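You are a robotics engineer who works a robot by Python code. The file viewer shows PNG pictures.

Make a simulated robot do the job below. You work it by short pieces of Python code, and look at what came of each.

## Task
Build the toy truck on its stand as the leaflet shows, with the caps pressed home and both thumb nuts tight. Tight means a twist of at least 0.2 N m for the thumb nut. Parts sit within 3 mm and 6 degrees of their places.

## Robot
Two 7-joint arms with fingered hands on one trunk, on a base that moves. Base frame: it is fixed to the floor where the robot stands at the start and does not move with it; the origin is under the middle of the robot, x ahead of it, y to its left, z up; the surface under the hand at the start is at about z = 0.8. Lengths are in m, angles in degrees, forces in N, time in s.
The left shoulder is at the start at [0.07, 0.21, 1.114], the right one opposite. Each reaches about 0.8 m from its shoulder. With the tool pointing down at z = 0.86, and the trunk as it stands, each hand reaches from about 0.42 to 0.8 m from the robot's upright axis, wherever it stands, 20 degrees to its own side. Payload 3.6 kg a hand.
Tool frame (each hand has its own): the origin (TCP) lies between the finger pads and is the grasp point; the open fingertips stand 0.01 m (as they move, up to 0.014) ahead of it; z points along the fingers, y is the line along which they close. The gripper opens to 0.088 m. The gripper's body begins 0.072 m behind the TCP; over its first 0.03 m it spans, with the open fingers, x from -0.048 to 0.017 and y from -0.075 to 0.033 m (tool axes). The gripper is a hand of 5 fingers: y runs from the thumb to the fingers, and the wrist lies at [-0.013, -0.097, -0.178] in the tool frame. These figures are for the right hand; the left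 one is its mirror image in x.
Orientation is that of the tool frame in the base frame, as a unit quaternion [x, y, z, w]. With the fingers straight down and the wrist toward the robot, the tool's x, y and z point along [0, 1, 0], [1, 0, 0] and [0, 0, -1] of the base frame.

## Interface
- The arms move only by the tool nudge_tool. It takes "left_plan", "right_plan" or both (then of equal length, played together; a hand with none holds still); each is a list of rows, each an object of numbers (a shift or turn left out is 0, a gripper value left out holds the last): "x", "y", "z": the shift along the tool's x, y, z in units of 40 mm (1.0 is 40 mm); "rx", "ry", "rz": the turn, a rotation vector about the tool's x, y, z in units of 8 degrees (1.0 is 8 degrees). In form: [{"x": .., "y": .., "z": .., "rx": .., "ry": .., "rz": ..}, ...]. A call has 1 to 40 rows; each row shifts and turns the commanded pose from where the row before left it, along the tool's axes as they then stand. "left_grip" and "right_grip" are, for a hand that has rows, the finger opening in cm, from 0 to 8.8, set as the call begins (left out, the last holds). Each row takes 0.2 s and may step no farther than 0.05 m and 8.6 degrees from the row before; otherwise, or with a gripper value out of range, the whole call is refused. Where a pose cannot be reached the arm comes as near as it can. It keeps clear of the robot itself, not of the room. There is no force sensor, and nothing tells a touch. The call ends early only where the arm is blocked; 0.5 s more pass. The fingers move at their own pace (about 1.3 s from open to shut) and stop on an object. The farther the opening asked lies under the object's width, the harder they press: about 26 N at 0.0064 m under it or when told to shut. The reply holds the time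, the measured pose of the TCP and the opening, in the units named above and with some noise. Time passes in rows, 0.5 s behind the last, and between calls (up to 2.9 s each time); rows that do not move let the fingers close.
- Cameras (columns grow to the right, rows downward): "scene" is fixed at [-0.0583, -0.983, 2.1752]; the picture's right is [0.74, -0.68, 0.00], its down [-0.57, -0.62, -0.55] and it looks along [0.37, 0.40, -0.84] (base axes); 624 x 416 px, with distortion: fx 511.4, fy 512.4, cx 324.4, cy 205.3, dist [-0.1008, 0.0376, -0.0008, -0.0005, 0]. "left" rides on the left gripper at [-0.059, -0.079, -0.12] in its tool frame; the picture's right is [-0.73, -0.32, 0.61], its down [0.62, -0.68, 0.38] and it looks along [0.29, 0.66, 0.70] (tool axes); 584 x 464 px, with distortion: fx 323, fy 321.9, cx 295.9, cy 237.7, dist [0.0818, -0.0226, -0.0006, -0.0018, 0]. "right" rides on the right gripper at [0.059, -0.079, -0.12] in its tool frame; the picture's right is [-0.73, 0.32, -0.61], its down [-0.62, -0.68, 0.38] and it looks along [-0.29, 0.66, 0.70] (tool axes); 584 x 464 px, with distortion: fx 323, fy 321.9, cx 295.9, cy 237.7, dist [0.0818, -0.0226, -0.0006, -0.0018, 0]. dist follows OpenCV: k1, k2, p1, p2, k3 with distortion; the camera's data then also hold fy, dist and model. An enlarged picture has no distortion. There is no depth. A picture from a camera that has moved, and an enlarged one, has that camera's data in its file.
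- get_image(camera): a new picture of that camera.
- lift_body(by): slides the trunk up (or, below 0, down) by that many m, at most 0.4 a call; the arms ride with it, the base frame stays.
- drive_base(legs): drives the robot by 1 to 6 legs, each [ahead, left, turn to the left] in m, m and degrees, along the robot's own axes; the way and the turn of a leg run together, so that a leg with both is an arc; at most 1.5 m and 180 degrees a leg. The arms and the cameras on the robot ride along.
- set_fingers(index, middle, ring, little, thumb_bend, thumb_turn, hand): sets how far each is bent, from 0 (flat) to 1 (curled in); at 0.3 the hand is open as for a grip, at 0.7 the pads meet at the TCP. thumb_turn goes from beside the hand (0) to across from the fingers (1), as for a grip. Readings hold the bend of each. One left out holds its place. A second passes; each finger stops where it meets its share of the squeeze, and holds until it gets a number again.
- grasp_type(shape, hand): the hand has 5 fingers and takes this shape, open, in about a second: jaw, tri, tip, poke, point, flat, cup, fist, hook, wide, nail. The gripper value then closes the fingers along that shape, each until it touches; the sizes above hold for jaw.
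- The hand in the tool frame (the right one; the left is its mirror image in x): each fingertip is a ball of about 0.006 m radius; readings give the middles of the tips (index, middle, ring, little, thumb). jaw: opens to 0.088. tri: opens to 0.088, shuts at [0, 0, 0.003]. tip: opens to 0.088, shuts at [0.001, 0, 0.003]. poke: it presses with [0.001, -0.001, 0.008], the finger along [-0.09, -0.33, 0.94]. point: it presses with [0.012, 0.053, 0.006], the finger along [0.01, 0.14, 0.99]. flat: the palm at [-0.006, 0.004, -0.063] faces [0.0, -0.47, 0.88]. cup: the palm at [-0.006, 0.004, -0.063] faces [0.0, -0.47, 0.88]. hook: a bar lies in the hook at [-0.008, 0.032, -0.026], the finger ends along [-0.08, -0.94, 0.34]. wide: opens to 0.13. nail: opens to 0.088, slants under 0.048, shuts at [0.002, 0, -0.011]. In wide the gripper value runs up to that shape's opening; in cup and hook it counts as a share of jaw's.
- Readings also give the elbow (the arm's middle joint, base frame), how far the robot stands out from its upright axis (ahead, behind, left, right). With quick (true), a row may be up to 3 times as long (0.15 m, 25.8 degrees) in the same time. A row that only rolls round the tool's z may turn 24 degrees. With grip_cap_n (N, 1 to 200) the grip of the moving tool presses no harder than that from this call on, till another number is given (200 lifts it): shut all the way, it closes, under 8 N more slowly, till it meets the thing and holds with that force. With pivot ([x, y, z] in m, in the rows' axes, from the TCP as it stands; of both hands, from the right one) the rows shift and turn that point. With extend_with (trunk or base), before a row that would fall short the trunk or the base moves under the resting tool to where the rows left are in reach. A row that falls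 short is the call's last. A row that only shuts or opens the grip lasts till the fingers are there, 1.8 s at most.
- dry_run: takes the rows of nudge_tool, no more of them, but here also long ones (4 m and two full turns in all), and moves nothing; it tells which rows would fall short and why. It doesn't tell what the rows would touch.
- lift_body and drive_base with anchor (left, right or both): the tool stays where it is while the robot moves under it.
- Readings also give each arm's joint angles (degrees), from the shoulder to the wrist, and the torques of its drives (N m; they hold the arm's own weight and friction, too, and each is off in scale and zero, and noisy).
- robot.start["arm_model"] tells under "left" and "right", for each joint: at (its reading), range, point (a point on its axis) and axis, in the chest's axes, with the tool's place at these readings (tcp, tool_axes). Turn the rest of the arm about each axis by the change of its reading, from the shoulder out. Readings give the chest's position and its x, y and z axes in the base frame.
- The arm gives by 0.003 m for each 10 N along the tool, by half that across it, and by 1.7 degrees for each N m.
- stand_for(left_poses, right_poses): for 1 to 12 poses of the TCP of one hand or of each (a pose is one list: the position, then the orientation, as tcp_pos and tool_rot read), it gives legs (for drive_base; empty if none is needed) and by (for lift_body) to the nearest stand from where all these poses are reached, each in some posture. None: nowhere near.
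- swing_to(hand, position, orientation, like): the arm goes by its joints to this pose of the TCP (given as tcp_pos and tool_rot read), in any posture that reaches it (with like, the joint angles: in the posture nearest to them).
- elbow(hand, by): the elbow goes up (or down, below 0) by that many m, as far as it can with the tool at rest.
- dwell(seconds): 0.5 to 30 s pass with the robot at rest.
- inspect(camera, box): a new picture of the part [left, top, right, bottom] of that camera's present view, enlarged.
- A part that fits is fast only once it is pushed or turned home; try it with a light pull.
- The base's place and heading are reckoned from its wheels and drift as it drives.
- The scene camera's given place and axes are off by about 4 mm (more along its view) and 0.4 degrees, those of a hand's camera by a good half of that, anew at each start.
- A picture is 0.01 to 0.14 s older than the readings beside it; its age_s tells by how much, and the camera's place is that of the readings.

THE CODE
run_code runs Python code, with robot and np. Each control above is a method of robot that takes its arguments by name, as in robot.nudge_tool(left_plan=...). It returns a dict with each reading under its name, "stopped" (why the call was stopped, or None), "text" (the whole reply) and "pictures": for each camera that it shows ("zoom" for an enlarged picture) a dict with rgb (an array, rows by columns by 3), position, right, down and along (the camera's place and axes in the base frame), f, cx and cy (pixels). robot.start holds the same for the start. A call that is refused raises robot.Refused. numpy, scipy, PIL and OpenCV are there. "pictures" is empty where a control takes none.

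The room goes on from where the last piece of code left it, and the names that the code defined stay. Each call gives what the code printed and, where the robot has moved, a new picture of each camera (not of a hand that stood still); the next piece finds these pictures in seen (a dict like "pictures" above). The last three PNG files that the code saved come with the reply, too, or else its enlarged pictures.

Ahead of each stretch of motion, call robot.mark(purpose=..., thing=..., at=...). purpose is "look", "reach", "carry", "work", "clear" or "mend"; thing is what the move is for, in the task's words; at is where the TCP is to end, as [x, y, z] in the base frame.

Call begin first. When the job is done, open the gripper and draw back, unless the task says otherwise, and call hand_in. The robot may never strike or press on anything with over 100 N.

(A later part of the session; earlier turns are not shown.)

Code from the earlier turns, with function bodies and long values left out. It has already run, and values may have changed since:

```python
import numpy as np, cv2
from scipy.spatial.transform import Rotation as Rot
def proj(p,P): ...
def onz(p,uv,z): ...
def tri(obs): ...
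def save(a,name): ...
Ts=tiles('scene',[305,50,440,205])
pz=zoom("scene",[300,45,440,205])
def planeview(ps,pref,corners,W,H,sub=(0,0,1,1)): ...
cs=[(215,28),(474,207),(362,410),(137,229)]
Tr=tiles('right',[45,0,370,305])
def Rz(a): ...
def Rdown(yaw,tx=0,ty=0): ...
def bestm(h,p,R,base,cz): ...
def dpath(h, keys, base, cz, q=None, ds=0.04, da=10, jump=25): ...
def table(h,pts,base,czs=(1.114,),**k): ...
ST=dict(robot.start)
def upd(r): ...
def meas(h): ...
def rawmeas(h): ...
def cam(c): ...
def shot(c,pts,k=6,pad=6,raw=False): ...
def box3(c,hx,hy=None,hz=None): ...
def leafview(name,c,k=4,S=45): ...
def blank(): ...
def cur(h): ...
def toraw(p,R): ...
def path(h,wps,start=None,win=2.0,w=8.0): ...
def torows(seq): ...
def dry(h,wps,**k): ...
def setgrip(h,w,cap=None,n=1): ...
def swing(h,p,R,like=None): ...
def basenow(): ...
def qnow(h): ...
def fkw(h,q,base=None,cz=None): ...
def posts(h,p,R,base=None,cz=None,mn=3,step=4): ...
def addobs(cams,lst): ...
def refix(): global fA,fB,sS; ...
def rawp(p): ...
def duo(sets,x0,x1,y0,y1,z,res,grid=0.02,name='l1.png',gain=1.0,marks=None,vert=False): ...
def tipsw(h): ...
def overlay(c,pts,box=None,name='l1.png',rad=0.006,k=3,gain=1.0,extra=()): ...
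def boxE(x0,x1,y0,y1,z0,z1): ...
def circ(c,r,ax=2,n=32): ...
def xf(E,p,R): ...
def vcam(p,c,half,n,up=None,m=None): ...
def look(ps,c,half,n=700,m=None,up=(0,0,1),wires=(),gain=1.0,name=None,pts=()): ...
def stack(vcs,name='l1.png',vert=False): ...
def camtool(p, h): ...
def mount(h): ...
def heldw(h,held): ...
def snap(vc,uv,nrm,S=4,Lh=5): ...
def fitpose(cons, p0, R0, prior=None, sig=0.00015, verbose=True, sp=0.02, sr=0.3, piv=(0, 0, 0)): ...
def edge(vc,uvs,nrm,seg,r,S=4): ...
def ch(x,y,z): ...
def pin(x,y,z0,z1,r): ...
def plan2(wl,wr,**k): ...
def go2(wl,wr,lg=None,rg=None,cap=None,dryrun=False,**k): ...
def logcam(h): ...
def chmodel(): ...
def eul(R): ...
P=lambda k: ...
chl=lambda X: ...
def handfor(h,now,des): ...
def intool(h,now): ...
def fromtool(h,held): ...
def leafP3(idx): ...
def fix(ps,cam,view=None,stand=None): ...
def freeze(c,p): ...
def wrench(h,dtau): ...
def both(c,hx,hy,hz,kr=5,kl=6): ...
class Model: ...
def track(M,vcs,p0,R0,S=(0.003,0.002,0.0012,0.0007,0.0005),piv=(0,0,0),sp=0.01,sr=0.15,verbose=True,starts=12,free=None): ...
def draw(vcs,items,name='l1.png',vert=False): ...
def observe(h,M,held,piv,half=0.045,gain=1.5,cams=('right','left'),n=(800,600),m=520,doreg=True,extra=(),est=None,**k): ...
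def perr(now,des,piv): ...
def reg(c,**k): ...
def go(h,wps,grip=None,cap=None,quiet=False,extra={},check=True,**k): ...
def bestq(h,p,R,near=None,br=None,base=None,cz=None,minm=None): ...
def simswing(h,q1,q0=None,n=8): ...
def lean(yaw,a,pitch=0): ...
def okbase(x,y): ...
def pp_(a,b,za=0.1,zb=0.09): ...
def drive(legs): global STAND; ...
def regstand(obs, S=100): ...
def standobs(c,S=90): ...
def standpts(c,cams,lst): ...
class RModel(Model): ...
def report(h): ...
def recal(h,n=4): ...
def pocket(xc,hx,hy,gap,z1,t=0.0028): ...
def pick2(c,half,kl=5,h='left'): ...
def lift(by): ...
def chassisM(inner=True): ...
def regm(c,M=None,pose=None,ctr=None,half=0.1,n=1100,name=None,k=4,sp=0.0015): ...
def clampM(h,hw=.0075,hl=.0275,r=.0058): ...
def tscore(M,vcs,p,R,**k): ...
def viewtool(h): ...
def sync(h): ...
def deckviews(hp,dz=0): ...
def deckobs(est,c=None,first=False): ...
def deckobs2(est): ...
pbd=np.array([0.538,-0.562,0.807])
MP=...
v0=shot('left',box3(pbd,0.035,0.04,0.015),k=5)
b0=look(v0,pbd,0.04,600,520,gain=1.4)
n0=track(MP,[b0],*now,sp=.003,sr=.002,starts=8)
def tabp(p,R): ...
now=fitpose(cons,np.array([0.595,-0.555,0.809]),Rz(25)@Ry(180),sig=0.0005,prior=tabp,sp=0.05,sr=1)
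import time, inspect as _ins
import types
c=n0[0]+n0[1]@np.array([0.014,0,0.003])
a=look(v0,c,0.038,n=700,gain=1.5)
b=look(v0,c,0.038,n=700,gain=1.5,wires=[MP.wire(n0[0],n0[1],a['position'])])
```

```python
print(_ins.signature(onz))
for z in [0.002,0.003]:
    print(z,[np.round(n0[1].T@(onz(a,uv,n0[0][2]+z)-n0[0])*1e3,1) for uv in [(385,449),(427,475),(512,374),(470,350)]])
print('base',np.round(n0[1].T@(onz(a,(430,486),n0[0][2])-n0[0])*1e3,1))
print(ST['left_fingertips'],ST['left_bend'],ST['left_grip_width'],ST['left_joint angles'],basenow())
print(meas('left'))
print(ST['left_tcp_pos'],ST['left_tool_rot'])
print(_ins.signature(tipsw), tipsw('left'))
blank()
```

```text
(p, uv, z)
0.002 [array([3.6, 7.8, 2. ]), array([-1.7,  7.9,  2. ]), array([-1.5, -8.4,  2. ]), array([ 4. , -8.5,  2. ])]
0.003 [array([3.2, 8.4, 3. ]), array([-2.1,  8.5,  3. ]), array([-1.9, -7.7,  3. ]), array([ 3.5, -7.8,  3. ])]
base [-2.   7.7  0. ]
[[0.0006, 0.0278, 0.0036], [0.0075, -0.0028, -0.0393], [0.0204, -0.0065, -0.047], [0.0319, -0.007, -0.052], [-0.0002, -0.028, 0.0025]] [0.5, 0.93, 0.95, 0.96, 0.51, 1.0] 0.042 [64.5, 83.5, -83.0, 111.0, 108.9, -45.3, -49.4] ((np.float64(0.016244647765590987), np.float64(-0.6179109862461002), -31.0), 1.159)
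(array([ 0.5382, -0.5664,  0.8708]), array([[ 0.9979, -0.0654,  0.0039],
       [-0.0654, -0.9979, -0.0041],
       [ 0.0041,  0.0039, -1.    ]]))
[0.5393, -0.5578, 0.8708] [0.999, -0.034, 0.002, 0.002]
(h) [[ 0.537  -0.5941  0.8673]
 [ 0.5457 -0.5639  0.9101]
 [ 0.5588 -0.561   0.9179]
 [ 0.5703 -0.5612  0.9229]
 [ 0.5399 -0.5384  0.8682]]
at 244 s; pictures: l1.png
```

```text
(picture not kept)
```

```python
c=now[0]+now[1]@np.array([0.014,0,0])
vL,vS=pick2(c,0.05)
VC=[look(vL,c,0.045,n=650,gain=1.4),look(vS,c,0.045,n=650,gain=1.4)]
draw(VC,[(MP,*now)],'a.png')
print(now, viewtool('left')-cur('left')[0])
pin=now[0]+now[1]@np.array([0.002,0,-0.0008])
ywb=np.degrees(np.arctan2(-now[1][1,1],-now[1][0,1])); print(pin,ywb)
base,cz=basenow()
bo=np.array([0.0002,0,0.003])
def tp(ball,R): return ball-R@bo
for a1 in [0,-20,-30,-40]:
  for a2 in [30,45,55]:
    R1=lean(ywb,a1); R2=lean(-90,a2)
    keys=[cur('left'),(tp(pin+[0,0,0.02],R1),R1),(tp(pin,R1),R1),(tp(pin+[0.01,0.01,0.045],R1),R1),(tp(np.array([0.65,-0.53,0.84]),R2),R2)]
    o=dpath('left',keys,base,cz,q=np.radians(ST['left_joint angles']))
    print(a1,a2,o[0],o[1] if o[0]<-5 else o[1][[2,4]].tolist())
```

```text
Traceback (most recent call last):
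  File "code94", line 5, in viewtool
    p=cam(h); q=fix(p,h); Rc=axes(q); R=cur(h)[1]
                ~~~^^^^^
  File "code43", line 6, in fix
    if out is None: return fix([ps],cam,view,stand)[0]
                           ~~~^^^^^^^^^^^^^^^^^^^^^
  File "code43", line 5, in fix
    out=_fix(ps,cam,view,stand) if not isinstance(ps,dict) else None
        ~~~~^^^^^^^^^^^^^^^^^^^
  File "code38", line 8, in fix
    elif cam!='scene': m=m+VC.get((cam,tuple(raw['position'])),0)
                           ^^^^^^
AttributeError: 'list' object has no attribute 'get'
at 244 s; pictures: a.png
```

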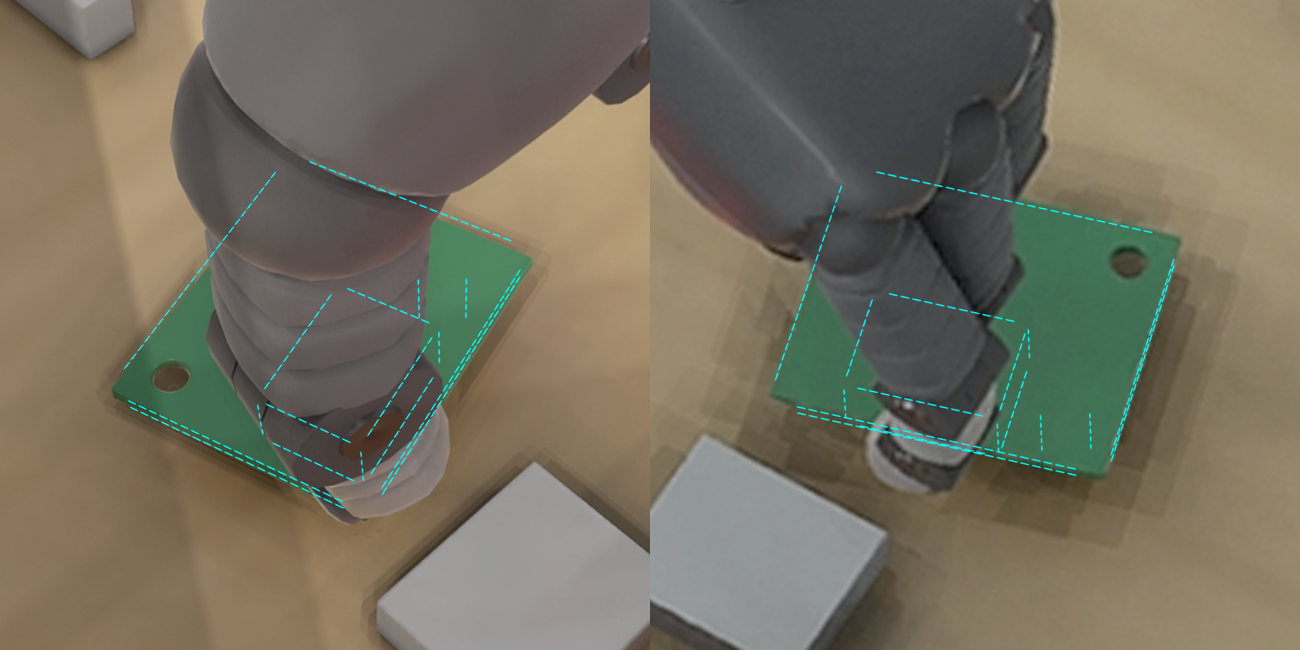

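```python
VC={}
import dis
used=set()
def gl(code):
    for i in dis.get_instructions(code):
        if i.opname in('LOAD_GLOBAL','STORE_GLOBAL'): used.add(i.argval)
    for k in code.co_consts:
        if isinstance(k,types.CodeType): gl(k)
for k,v in list(globals().items()):
    if isinstance(v,types.FunctionType) and v.__globals__ is globals(): gl(v.__code__)
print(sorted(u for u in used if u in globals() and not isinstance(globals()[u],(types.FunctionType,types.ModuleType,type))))
print(now, viewtool('left')-cur('left')[0])
pin=now[0]+now[1]@np.array([0.002,0,-0.0008])
ywb=np.degrees(np.arctan2(-now[1][1,1],-now[1][0,1])); print(pin,ywb)
base,cz=basenow()
BO=np.array([0.0002,0,0.003])
def tpb(ball,R): return np.array(ball)-R@BO
for a1 in [0,-20,-30,-40]:
  for a2 in [30,45,55]:
    R1=lean(ywb,a1); R2=lean(-90,a2)
    keys=[cur('left'),(tpb(pin+[0,0,0.02],R1),R1),(tpb(pin,R1),R1),(tpb(pin+[0.01,0.01,0.045],R1),R1),(tpb(np.array([0.65,-0.53,0.84]),R2),R2)]
    o=dpath('left',keys,base,cz,q=np.radians(ST['left_joint angles']))
    print(a1,a2,o[0],o[1] if o[0]<-5 else o[1][[2,4]].tolist())
blank()
```

```text
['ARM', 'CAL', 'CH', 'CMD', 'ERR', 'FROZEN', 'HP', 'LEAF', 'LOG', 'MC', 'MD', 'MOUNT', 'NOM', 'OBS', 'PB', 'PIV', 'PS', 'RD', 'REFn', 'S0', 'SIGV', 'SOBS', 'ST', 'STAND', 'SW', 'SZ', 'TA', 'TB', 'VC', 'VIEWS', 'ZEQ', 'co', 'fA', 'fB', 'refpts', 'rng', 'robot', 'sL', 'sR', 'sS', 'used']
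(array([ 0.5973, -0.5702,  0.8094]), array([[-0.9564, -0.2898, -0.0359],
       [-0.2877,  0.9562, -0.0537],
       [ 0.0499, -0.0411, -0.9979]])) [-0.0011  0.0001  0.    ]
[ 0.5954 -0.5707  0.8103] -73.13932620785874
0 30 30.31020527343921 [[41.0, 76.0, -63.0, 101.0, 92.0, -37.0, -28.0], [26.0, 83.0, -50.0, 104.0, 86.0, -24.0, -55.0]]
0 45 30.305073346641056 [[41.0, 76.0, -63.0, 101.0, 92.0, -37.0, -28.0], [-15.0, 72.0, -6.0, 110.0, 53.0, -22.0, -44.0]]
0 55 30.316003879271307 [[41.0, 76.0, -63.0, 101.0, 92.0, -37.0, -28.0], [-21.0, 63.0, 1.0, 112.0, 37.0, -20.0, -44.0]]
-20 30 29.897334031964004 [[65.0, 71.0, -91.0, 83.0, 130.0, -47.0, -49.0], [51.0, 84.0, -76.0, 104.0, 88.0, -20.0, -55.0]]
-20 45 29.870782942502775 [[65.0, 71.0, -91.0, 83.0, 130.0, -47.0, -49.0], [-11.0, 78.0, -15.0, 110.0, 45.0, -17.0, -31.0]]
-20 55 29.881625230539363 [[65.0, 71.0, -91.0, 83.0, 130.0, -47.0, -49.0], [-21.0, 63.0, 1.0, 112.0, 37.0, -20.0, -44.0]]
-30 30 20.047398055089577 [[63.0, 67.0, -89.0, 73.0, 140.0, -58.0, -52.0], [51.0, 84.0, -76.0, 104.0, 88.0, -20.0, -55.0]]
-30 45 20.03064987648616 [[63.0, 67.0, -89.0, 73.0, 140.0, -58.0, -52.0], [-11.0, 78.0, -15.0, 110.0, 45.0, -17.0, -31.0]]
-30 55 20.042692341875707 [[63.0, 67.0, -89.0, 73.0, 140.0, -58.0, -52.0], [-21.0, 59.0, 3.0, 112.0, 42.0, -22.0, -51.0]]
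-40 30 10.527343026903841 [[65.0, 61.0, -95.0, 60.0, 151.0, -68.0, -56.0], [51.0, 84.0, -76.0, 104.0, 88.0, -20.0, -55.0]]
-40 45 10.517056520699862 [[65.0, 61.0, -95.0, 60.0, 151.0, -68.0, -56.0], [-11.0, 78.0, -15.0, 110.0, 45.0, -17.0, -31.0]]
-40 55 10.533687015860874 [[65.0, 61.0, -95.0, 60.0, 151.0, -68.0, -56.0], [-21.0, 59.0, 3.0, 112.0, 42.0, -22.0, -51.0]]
at 244 s; pictures: l1.png
```

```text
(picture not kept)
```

```python
R1=lean(ywb,-30)
hov=tpb(pin+[0,0,0.016],R1)
robot.mark(purpose='mend',thing='green board',at=[float(v) for v in tpb(pin,R1)])
go('left',[(tpb(pin+[-0.004,0,0.03],R1),R1,0.025),(hov,R1,0.012)],grip=0.060)
print(tipsw('left'))
c_=now[0]+now[1]@np.array([0.012,0,-0.004])
vL,vS=pick2(c_,0.055)
vv=[look(vL,c_,0.05,n=650,gain=1.4),look(vS,c_,0.05,n=650,gain=1.4)]
n1=track(MP,vv,*now,piv=(0.012,0,0),sr=0.03)
draw(vv,[(MP,*now),(MP,*n1)],'a.png')
print(viewtool('left')-cur('left')[0])
```

```text
left t 246.4 at [ 0.5952 -0.5701  0.8295] err mm [-1.4  0.3  0.5] deg [-0.16  0.32 -0.25] grip 0.0599 q [59.3, 67.1, -80.8, 74.2, 134.9, -60.2, -48.4] cz 1.159
[[ 0.6034 -0.6054  0.8257]
 [ 0.6196 -0.5599  0.8596]
 [ 0.6329 -0.5536  0.8583]
 [ 0.6448 -0.548   0.8582]
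 [ 0.5838 -0.5368  0.8276]]
track dp [-0.   0.7 -0.1] +- [0.1 0.1 0.2] drot [ 2.1 -0.3 -0.9] +- [0.7 0.7 0.4] score [0.36 0.36]
[-0.0002  0.0003  0.0006]
at 246 s; pictures: scene, left, a.png
```

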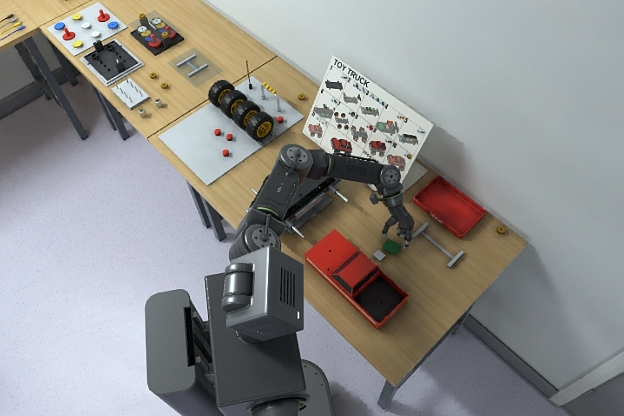

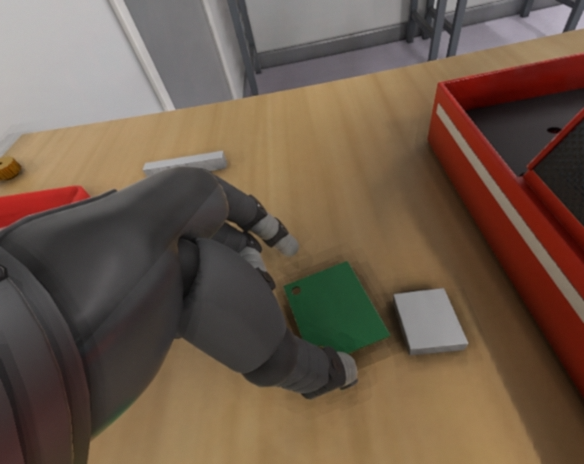

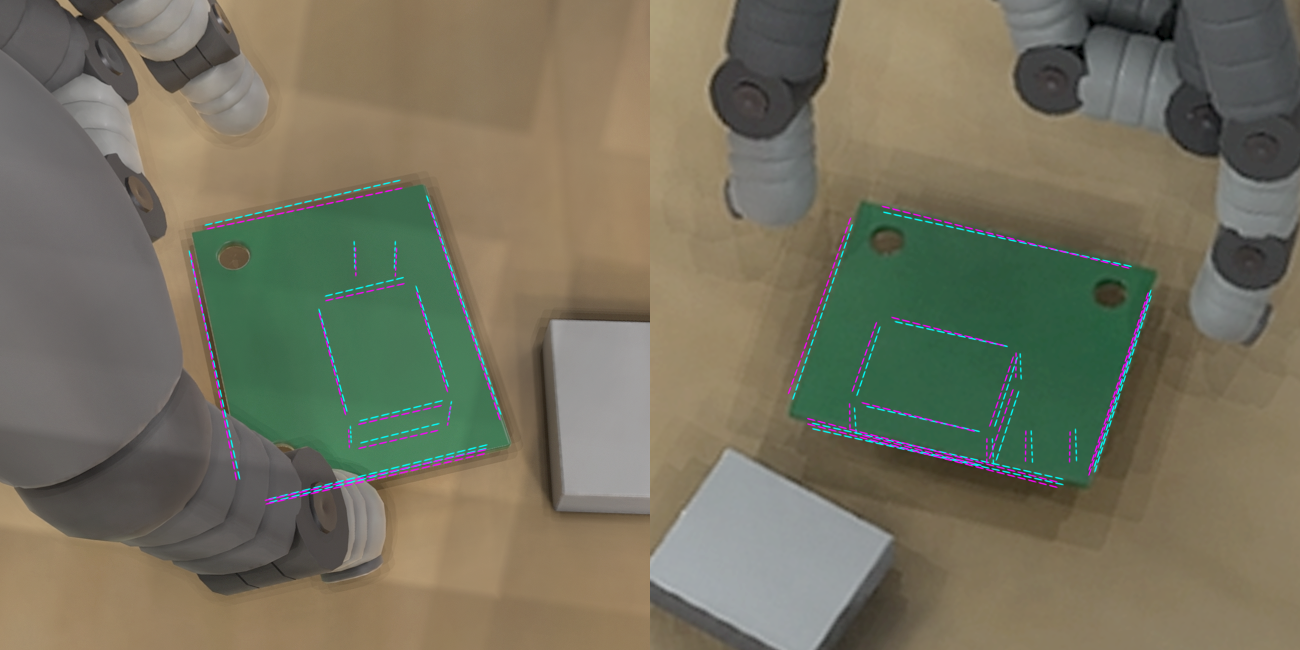

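```python
def circ(c,vc,r=0.006,n=40):
    d=np.array(c)-vc['position']; d/=np.linalg.norm(d); u=np.cross(d,[0,0,1.]); u/=np.linalg.norm(u); v=np.cross(d,u)
    t=np.linspace(0,2*np.pi,n); return np.array(c)+r*(np.cos(t)[:,None]*u+np.sin(t)[:,None]*v)
def tipsv(h):
    p=viewtool(h); R=cur(h)[1]; return np.array(ST[h+'_fingertips'])@R.T+p
def drawtips(vcs,h,items=(),name='a.png',which=(0,4)):
    T=tipsv(h)
    for vc in vcs:
        draw([vc],list(items),name)
        for i in which: cv2.polylines(vc['im'],[np.round(proj(vc,circ(T[i],vc))*16).astype(np.int32)],False,(255,255,0),1,cv2.LINE_AA,4)
    stack(vcs,name); return T
T=drawtips(vv,'left',[(MP,*n1)])
print(T, ST['left_fingertips'])
for nn in (now,n1):
    print([np.round(nn[0]+nn[1]@np.array([0.002,s*0.03,-0.0008]),4) for s in (-1,1)])
```

```text
[[ 0.6048 -0.6053  0.8258]
 [ 0.6206 -0.5598  0.8599]
 [ 0.6338 -0.5535  0.8587]
 [ 0.6457 -0.5478  0.8587]
 [ 0.5849 -0.5367  0.8277]] [[0.0, 0.0362, 0.0044], [0.0075, -0.0028, -0.0393], [0.0206, -0.005, -0.0455], [0.0319, -0.007, -0.052], [-0.0003, -0.0352, 0.0023]]
[array([ 0.6041, -0.5994,  0.8115]), array([ 0.5867, -0.5421,  0.809 ])]
[array([ 0.6037, -0.5991,  0.8106]), array([ 0.5872, -0.5414,  0.8101])]
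at 246 s; pictures: a.png
```

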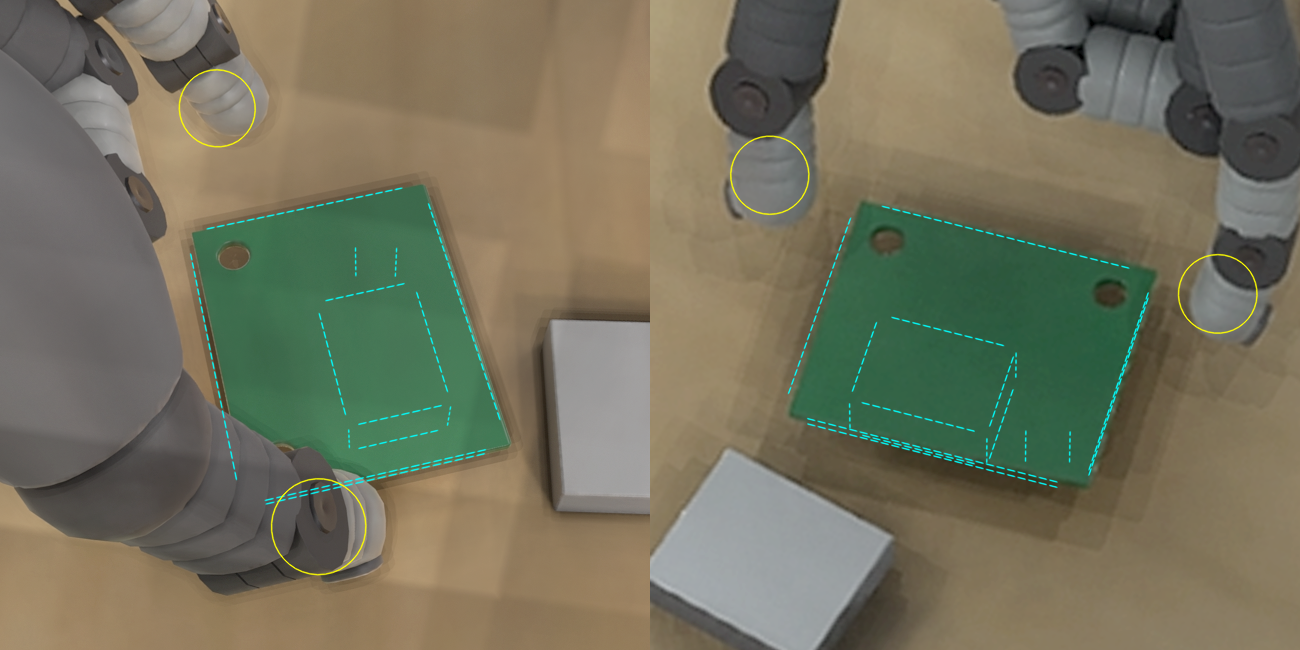

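```python
now=n1
ywb=np.degrees(np.arctan2(-now[1][1,1],-now[1][0,1]))
pin=now[0]+now[1]@np.array([0.003,0,-0.0008]); pin[2]=0.8100
R1=lean(ywb,-30,0)
for pt_ in (-2.3,2.3):
    R_=lean(ywb,-30,pt_); print(pt_,(R_@(np.array([0.0002,0.030,0.004])-np.array([-0.0002,-0.030,0.0024])))[2])
pt_=min((-2.3,2.3),key=lambda q:abs((lean(ywb,-30,q)@np.array([0.0004,0.06,0.0016]))[2]-0.0008))
R1=lean(ywb,-30,pt_)
sync('left')
BO=np.array([0.0,0.0003,0.0032])
go('left',[(tpb(pin,R1),R1,0.006)])
print(tipsv('left')[[0,4]])
setgrip('left',0.0,cap=4)
vL,vS=pick2(c_,0.055)
vv=[look(vL,c_,0.05,n=650,gain=1.4),look(vS,c_,0.05,n=650,gain=1.4)]
n1=track(MP,vv,*now,piv=(0.012,0,0),sr=0.08)
T=drawtips(vv,'left',[(MP,*n1)]); print((T[[0,4]]-n1[0])@n1[1]*1e3)
```

```text
-2.3 0.0008235443057496768
2.3 -0.003992270798157491
sync left [-0.2  0.3  0.6]
left t 247.7 at [ 0.594  -0.572   0.8117] err mm [-1.9 -2.3 -1.1] deg [-0.37  0.1  -0.37] grip 0.0599 q [55.8, 65.6, -79.4, 71.5, 137.8, -59.6, -54.3] cz 1.159
[[ 0.6036 -0.6061  0.8103]
 [ 0.5847 -0.5373  0.8094]]
left t 249.4 at [ 0.594  -0.5718  0.8116] err mm [-1.9 -2.1 -1.2] deg [-0.28  0.23 -0.4 ] grip 0.0379 q [55.8, 65.6, -79.4, 71.5, 137.7, -59.6, -54.3] cz 1.159
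  tips [[0.0, 0.0247, 0.0026], [0.0072, -0.0024, -0.0447], [0.0211, -0.006, -0.0518], [0.0313, -0.007, -0.056], [0.0004, -0.024, 0.0015]] bend [0.54, 0.97, 0.98, 0.99, 0.53, 1.0]
track dp [ 0.2 -4.1  0.8] +- [0.1 0.2 0.4] drot [-4.2 -4.4  3.5] +- [1.  1.2 0.6] score [0.2  0.33]
[[  3.3243 -21.5865   1.6767]
 [ -0.4313  26.8494  -1.9181]]
at 249 s; pictures: scene, left, a.png
```

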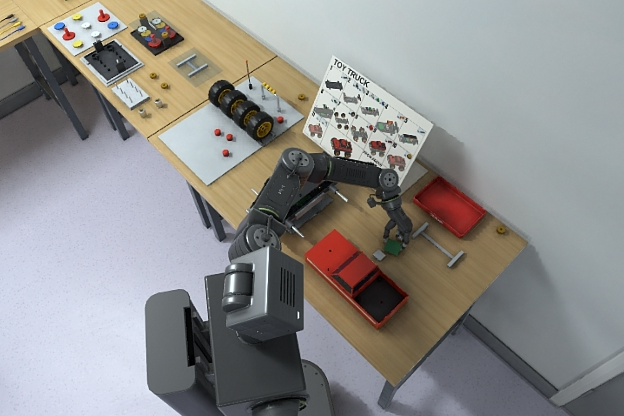

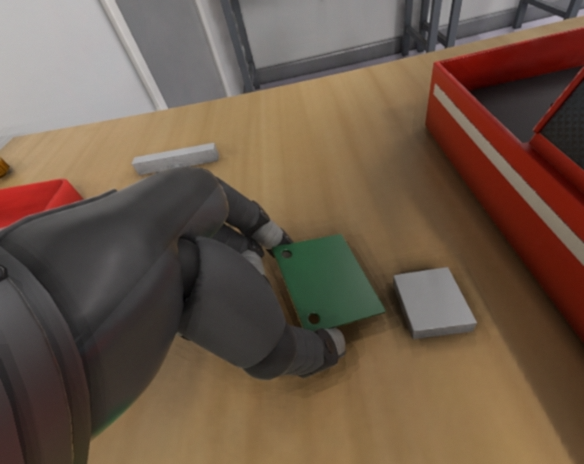

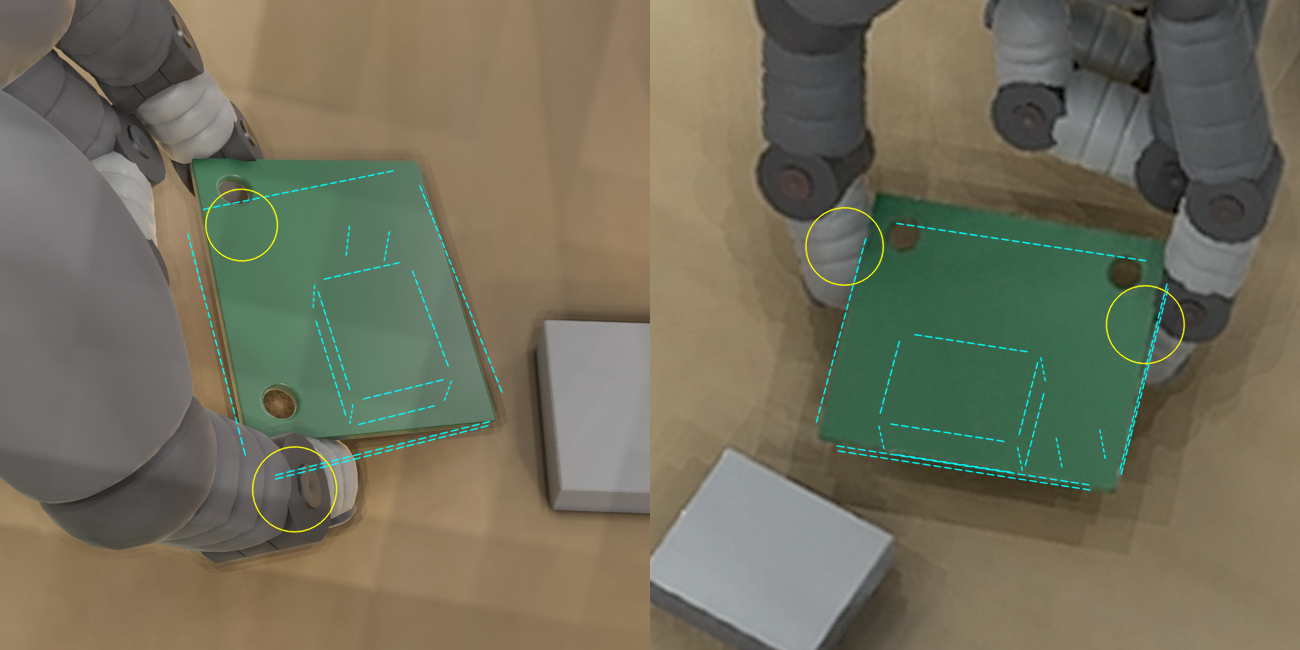

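```python
from scipy.optimize import least_squares
def pnp(obs,p0,R0,verbose=True):
    # obs: (vc,uv,X)
    def res(x):
        R=Rot.from_rotvec(x[3:]).as_matrix()@R0; p=p0+x[:3]; o=[]
        for vc,uv,X in obs:
            Pw=p+R@np.array(X,float); o+=list((proj(vc,Pw)-np.array(uv))*np.linalg.norm(Pw-vc['position'])/vc['f']*1e3)
        return np.r_[o,x[3:]*0.05]
    s_=least_squares(res,np.zeros(6)); x=s_.x
    if verbose: print('pnp res mm',np.round(s_.fun[:-3],1))
    return p0+x[:3],Rot.from_rotvec(x[3:]).as_matrix()@R0
zb_=-0.0016
L_,S_=vv
n2=pnp([(L_,(234,189),(0,-0.018,zb_)),(L_,(279,402),(0,0.018,zb_)),(L_,(417,161),(0.034,-0.024,zb_)),(L_,(495,421),(0.034,0.024,zb_)),(L_,(193,159),(-0.006,-0.024,zb_)),
        (S_,(255,236),(0,0.018,zb_)),(S_,(475,273),(0,-0.018,zb_)),(S_,(170,433),(0.034,0.024,zb_)),(S_,(465,486),(0.034,-0.024,zb_)),(S_,(228,194),(-0.006,0.024,zb_))],*now)
print(n2); T=drawtips(vv,'left',[(MP,*n2)]); print((T[[0,4]]-n2[0])@n2[1]*1e3)
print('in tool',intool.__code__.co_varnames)
pt,Rt=viewtool('left'),cur('left')[1]
for X in [(-0.006,-0.024,-0.0008),(-0.006,0.024,-0.0008),(0.034,-0.024,-0.0008),(0.034,0.024,-0.0008)]: print(X,np.round(Rt.T@(n2[0]+n2[1]@np.array(X)-pt)*1e3,1),np.round(n2[0]+n2[1]@np.array(X),4))
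```

```text
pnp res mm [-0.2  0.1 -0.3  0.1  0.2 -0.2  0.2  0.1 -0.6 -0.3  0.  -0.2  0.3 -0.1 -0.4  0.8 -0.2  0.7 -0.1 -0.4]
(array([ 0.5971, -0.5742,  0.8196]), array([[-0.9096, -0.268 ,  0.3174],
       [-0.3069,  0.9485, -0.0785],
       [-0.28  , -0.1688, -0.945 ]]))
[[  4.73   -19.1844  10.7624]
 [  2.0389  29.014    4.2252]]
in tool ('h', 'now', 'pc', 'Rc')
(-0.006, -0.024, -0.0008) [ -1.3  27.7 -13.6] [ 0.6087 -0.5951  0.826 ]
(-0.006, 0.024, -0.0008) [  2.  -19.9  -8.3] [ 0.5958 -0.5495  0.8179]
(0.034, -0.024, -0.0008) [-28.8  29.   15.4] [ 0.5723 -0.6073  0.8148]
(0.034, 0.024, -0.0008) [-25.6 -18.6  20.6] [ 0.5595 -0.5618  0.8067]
at 249 s; pictures: a.png
```

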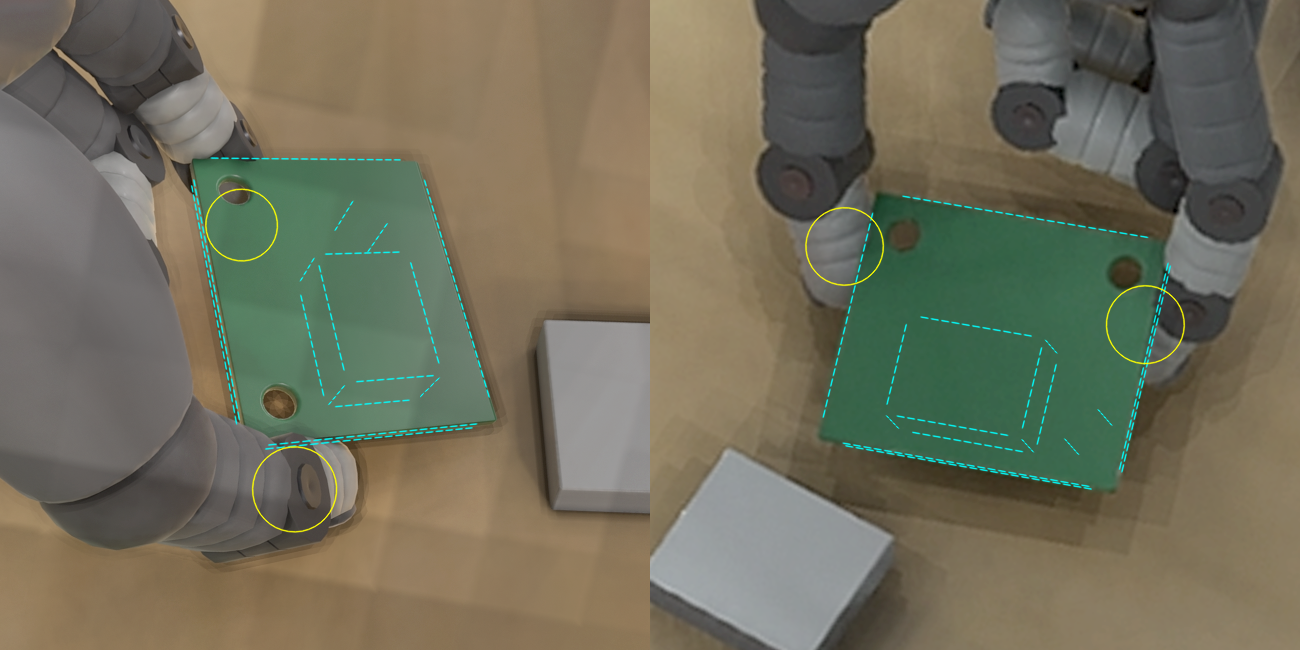

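```python
BV=np.array([[x,y,z] for x in(-0.006,0.034) for y in(-0.024,0.024) for z in(0,-0.0016)]+[[x,y,0.010] for x in(0.012,0.028) for y in(-0.007,0.015)]+[[0.024+0.0034*np.cos(t),-0.0156+0.0034*np.sin(t),0.012] for t in np.arange(8)*np.pi/4])
sync('left')
pt,Rt=cur('left'); rel=(Rt.T@(n2[0]-pt),Rt.T@n2[1])
def boardat(p,R): return p+R@rel[0],R@rel[1]
def withlow(xy,R,low):
    p=np.array([xy[0],xy[1],0.]); b_=boardat(p,R); p[2]=0.7993+low-(BV@b_[1].T+b_[0])[:,2].min(); return p
wp=[]
for u,lo in [(0.15,0.008),(0.5,0.008),(1,0.005)]:
    R_=lean(ywb+(-86-ywb)*u,-30+45*u,-2.3+u*8)
    p_=withlow(pt[:2]+(np.array([0.645,-0.535])-pt[:2])*(u-0.15)/0.85,R_,lo); wp.append((p_,R_,0.012,6))
    b_=boardat(p_,R_); print(p_,np.round(b_[1],2).tolist())
robot.mark(purpose='mend',thing='green board',at=[float(v) for v in wp[-1][0]])
go('left',wp)
n3=boardat(viewtool('left'),cur('left')[1])
c_=n3[0]+n3[1]@np.array([0.012,0,0.0])
vL,vS=pick2(c_,0.055)
vv=[look(vL,c_,0.05,n=650,gain=1.4),look(vS,c_,0.05,n=650,gain=1.4)]
T=drawtips(vv,'left',[(MP,*n3)]); print(ST['left_bend'],ST['left_fingertips'])
```

```text
sync left [-0.1 -0.8 -0.2]
[ 0.5958 -0.5705  0.8227] [[-0.88, -0.22, 0.42], [-0.26, 0.96, -0.04], [-0.39, -0.15, -0.91]]
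[ 0.616  -0.5559  0.8277] [[-0.76, -0.12, 0.63], [-0.15, 0.99, 0.01], [-0.63, -0.09, -0.77]]
[ 0.645  -0.535   0.8298] [[-0.48, 0.02, 0.88], [0.02, 1.0, -0.02], [-0.88, 0.01, -0.48]]
left t 252.0 at [ 0.6437 -0.5349  0.8285] err mm [-1.3  0.1 -1.3] deg [-0.02  0.1  -0.44] grip 0.0181 q [62.9, 76.9, -85.0, 95.5, 94.9, -36.6, -49.7] cz 1.1628
[0.61, 0.93, 0.95, 0.96, 0.61, 1.0] [[-0.0005, 0.0155, 0.0046], [0.0068, -0.0035, -0.0398], [0.0206, -0.0054, -0.0476], [0.0315, -0.0071, -0.0521], [0.0005, -0.0153, 0.0018]]
at 252 s; pictures: scene, left, a.png
```

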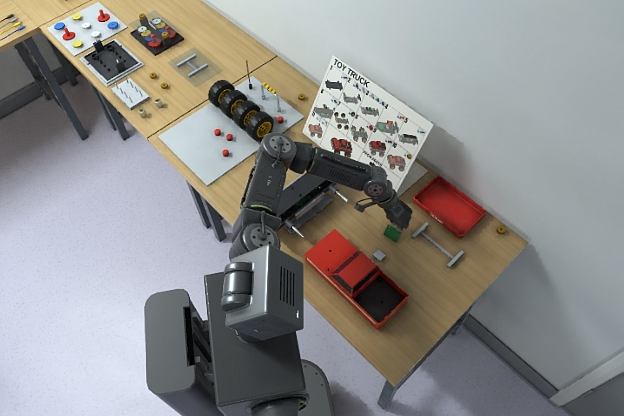

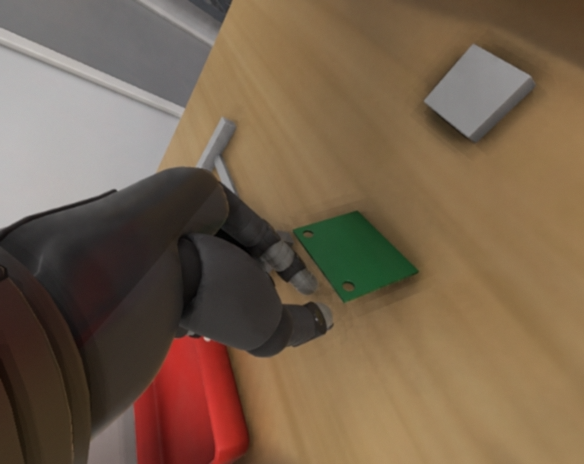

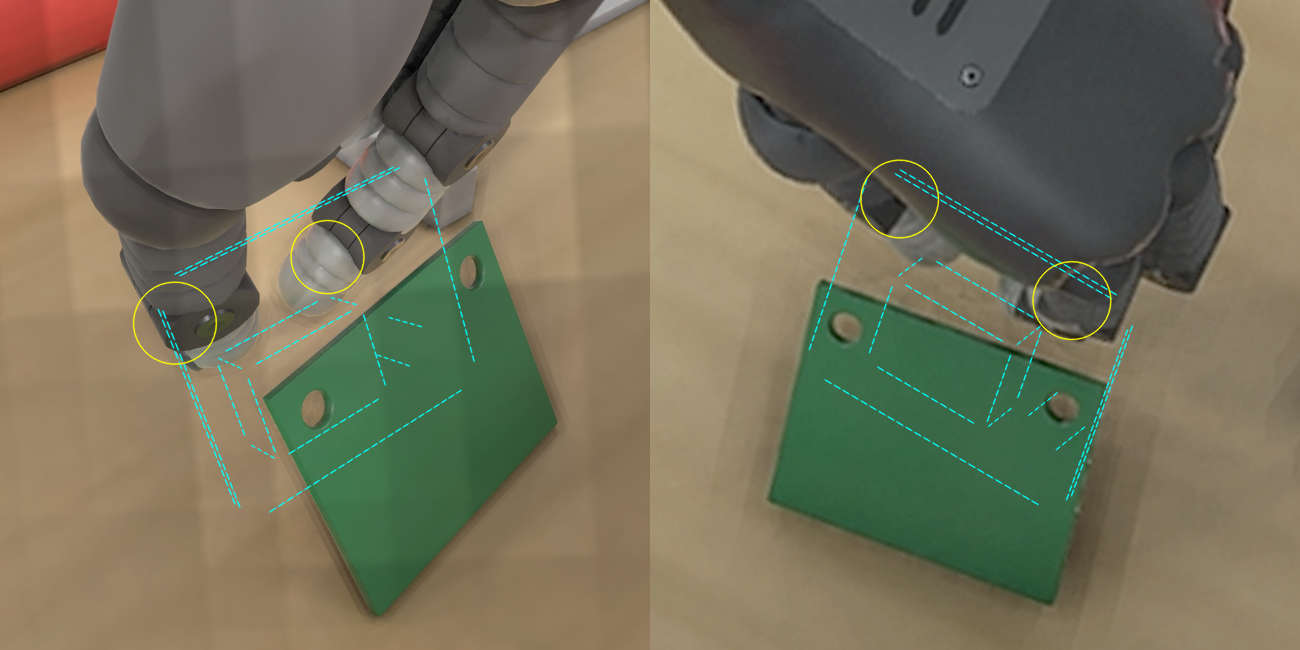

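```python
vL,vS=pick2(c_+[-0.01,0,-0.008],0.06)
vv=[look(vL,c_+[-0.012,0,-0.008],0.05,n=650,gain=1.4),look(vS,c_+[-0.012,0,-0.008],0.05,n=650,gain=1.4)]
stack(vv,'a.png')
```

```text
at 252 s; pictures: a.png
```

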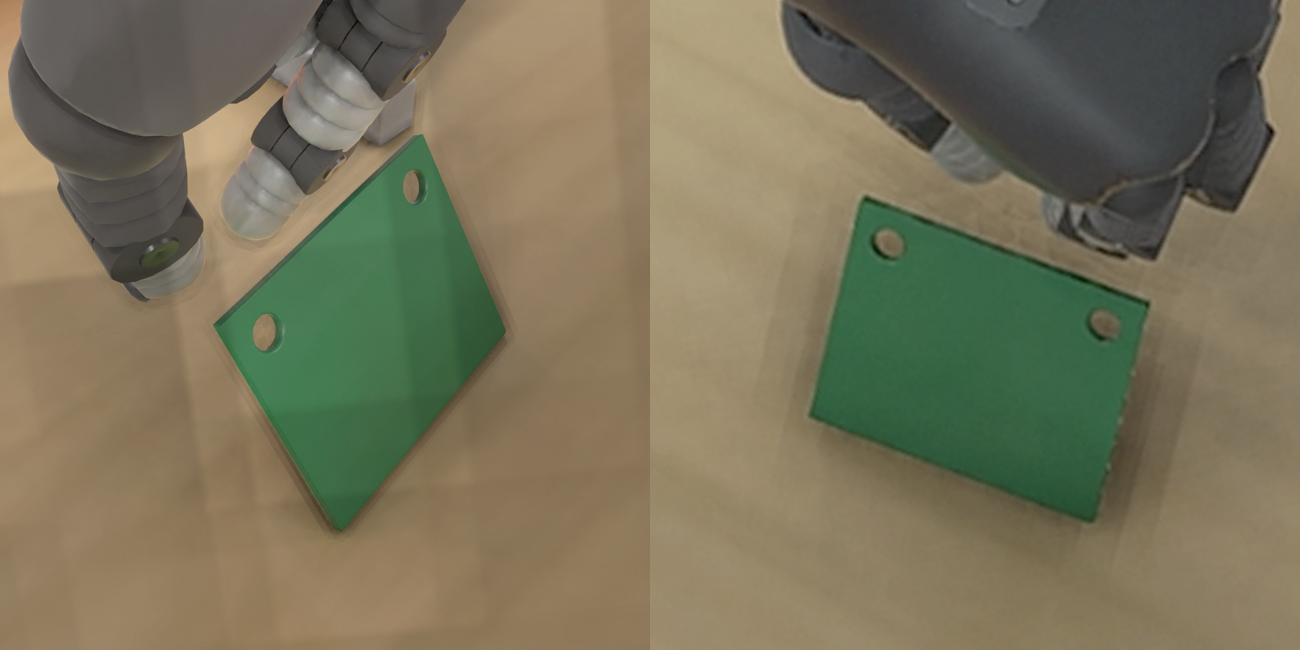

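```python
L_,S_=vv
n2=pnp([(L_,(413,187),(0,-0.018,zb_)),(L_,(266,332),(0,0.018,zb_)),(L_,(505,332),(0.034,-0.024,zb_)),(L_,(344,531),(0.034,0.024,zb_)),(L_,(423,136),(-0.006,-0.024,zb_)),(L_,(222,325),(-0.006,0.024,zb_)),
        (S_,(238,245),(0,0.018,zb_)),(S_,(454,325),(0,-0.018,zb_)),(S_,(160,416),(0.034,0.024,zb_)),(S_,(444,521),(0.034,-0.024,zb_)),(S_,(214,203),(-0.006,0.024,zb_)),(S_,(499,308),(-0.006,-0.024,zb_))],*n3)
print(n2); T=drawtips(vv,'left',[(MP,*n2)]); print((T[[0,4]]-n2[0])@n2[1]*1e3)
print(np.round(BV@n2[1].T+n2[0],4))
print('tilt',np.degrees(np.arcsin(-n2[1][2,0])))
```

```text
pnp res mm [-0.2 -0.6 -0.  -0.4 -0.6 -0.2 -0.9  0.1 -0.6 -1.1 -0.6 -0.5 -0.1  0.7  0.   0.7 -0.4  0.9 -0.1  1.2 -0.8  0.  -0.   0.3]
(array([ 0.6229, -0.5438,  0.8288]), array([[-0.4978, -0.1723,  0.85  ],
       [-0.0791,  0.985 ,  0.1533],
       [-0.8637,  0.0091, -0.504 ]]))
[[ -6.1928 -10.4342  20.6819]
 [-12.8435  19.7857  20.7035]]
[[ 0.63   -0.567   0.8338]
 [ 0.6286 -0.5672  0.8346]
 [ 0.6217 -0.5197  0.8342]
 [ 0.6204 -0.5199  0.835 ]
 [ 0.6101 -0.5701  0.7992]
 [ 0.6087 -0.5704  0.8   ]
 [ 0.6018 -0.5228  0.7996]
 [ 0.6005 -0.5231  0.8005]
 [ 0.6266 -0.5501  0.8133]
 [ 0.6228 -0.5284  0.8135]
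 [ 0.6186 -0.5514  0.7995]
 [ 0.6149 -0.5297  0.7997]
 [ 0.6221 -0.5595  0.7989]
 [ 0.6222 -0.557   0.7998]
 [ 0.6232 -0.5559  0.8019]
 [ 0.6246 -0.5567  0.804 ]
 [ 0.6255 -0.5589  0.8048]
 [ 0.6254 -0.5614  0.8039]
 [ 0.6244 -0.5626  0.8018]
 [ 0.623  -0.5618  0.7998]]
tilt 59.729993510720746
at 252 s; pictures: a.png
```

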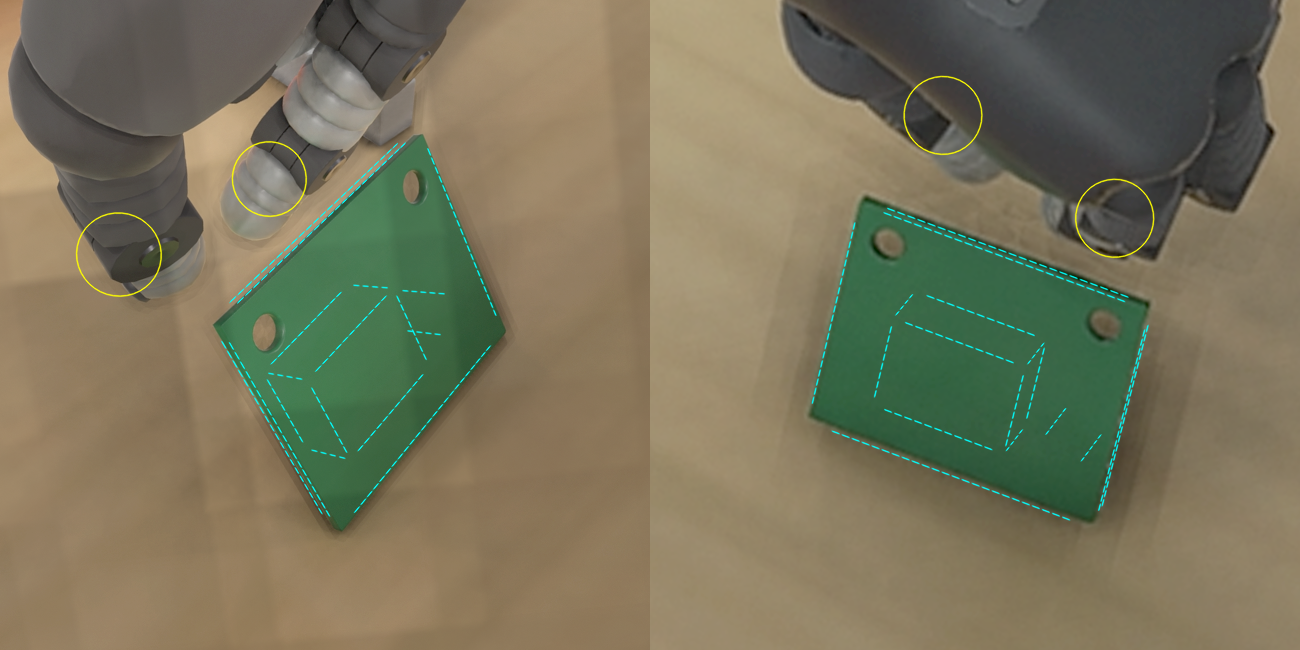

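```python
hd_=np.radians(9.8); ux=np.array([np.cos(hd_),np.sin(hd_),0]); piv_=np.array([0.6046,-0.5467,0.7993])
wp=[]
BO=np.array([0,0,0.0032])
for th,off,dz,ln in [(60,0.0095,-0.0035,8),(70,0.0072,-0.003,3),(82,0.007,-0.003,0),(95,0.007,-0.002,-3),(108,0.007,-0.001,-5),(120,0.007,0.001,-5)]:
    b_=piv_+ux*(0.04*np.cos(np.radians(th))+off)+[0,0,0.04*np.sin(np.radians(th))+dz]
    R_=lean(-80.2,ln); wp.append((tpb(b_,R_),R_,0.005,4)); print(np.round(b_,4))
print(cur('left')[0])
robot.mark(purpose='mend',thing='green board',at=[float(v) for v in wp[-1][0]])
go('left',wp,grip=0.018)
c_=np.array([0.587,-0.549,0.805])
vL,vS=pick2(c_,0.06)
vv=[look(vL,c_,0.05,n=650,gain=1.4),look(vS,c_,0.05,n=650,gain=1.4)]
T=drawtips(vv,'left',[]); print(ST['left_bend'],ST['left_fingertips'])
```

```text
[ 0.6337 -0.5417  0.8304]
[ 0.6252 -0.5431  0.8339]
[ 0.617  -0.5446  0.8359]
[ 0.6081 -0.5461  0.8371]
[ 0.5993 -0.5476  0.8363]
[ 0.5918 -0.5489  0.8349]
[ 0.645  -0.535   0.8298]
left t 255.7 at [ 0.5898 -0.5495  0.8368] err mm [-2.3 -0.6 -1.3] deg [ 0.05  0.18 -0.24] grip 0.0171 q [60.0, 78.3, -82.1, 96.1, 114.1, -42.8, -48.0] cz 1.1628
[0.61, 0.93, 0.95, 0.96, 0.62, 1.0] [[-0.0005, 0.0155, 0.0046], [0.0068, -0.0035, -0.0398], [0.0206, -0.0054, -0.0476], [0.0315, -0.0071, -0.0521], [0.0005, -0.0153, 0.0018]]
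at 256 s; pictures: scene, left, a.png
```

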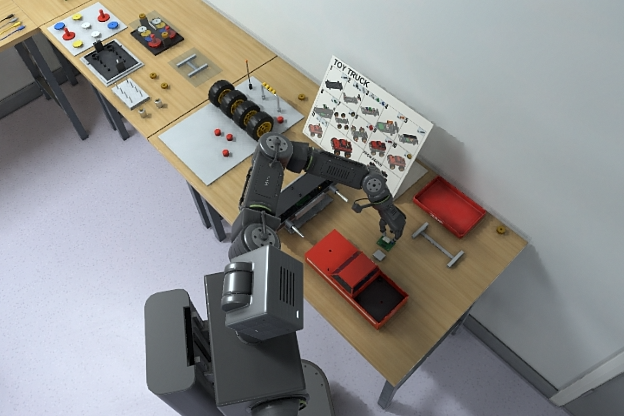

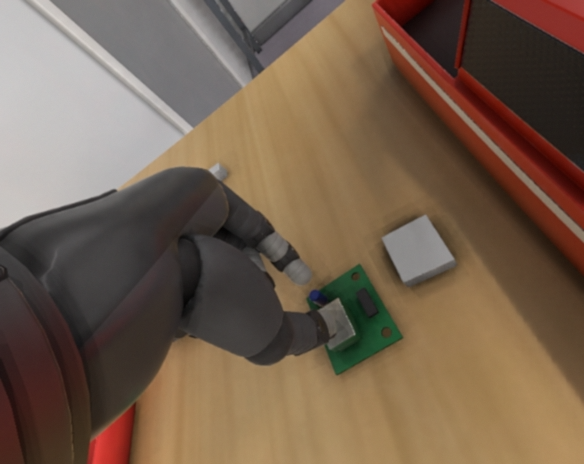

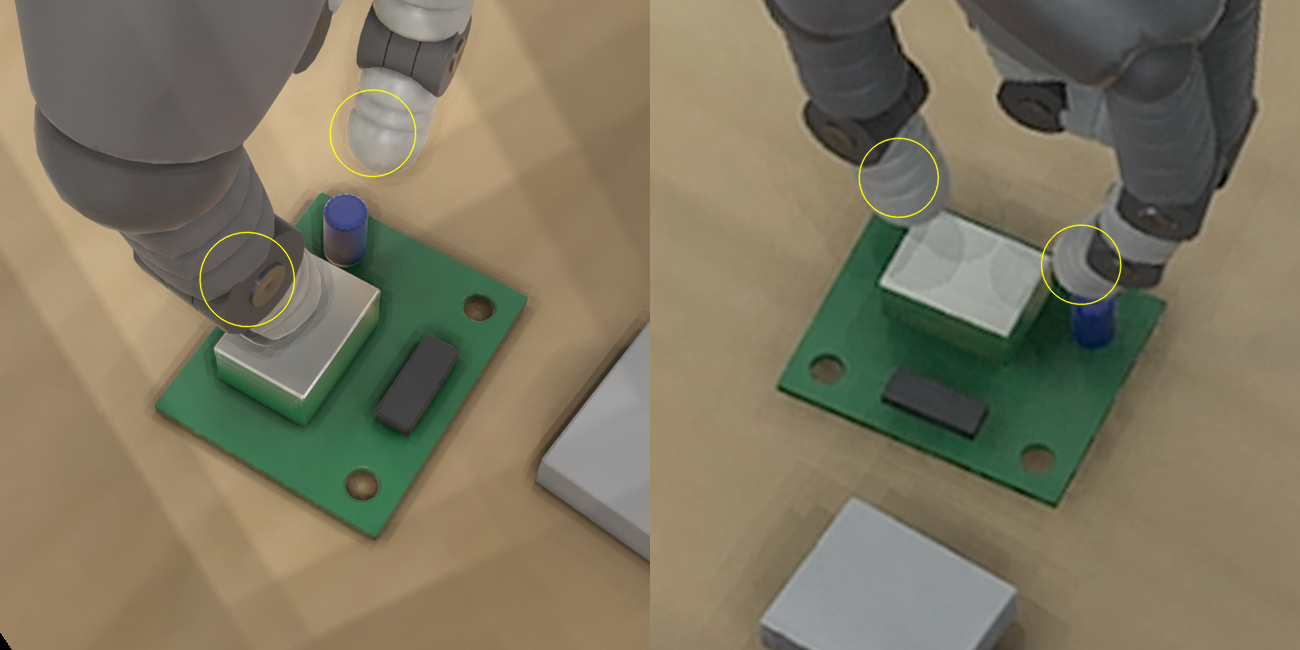

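```python
L_,S_=vv
n0=(np.array([0.57,-0.552,0.8009]),Rz(10))
n2=pnp([(L_,(478,308),(0,-0.018,0)),(L_,(362,484),(0,0.018,0)),(L_,(156,404),(0.034,0.024,0)),(L_,(527,297),(-0.006,-0.024,0)),(L_,(376,534),(-0.006,0.024,0)),(L_,(322,193),(0.034,-0.024,0)),
        (S_,(177,370),(0,0.018,0)),(S_,(388,459),(0,-0.018,0)),(S_,(128,386),(-0.006,0.024,0)),(S_,(406,503),(-0.006,-0.024,0)),(S_,(515,301),(0.034,-0.024,0))],*n0)
n2=track(MP,vv,*n2,piv=(0.012,0,0),sr=0.02,sp=0.001); print(n2)
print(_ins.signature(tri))
pt,Rt=viewtool('left'),cur('left')[1]
c2=pt+Rt@np.array([0,0,0.003])
v2=[look(vL,c2,0.028,n=650,gain=1.6),look(vS,c2,0.028,n=650,gain=1.6)]
drawtips(v2,'left',[],name='b.png')
draw(vv,[(MP,*n2)],'a.png')
```

```text
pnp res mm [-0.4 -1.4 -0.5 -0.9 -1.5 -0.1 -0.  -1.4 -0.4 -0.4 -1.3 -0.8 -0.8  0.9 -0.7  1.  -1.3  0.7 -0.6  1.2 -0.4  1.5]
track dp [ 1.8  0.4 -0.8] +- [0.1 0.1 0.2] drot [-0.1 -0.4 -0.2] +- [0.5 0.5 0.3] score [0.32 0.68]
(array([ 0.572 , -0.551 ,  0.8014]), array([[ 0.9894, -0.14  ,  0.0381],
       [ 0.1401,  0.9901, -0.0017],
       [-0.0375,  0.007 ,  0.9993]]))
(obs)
at 256 s; pictures: b.png, a.png
```

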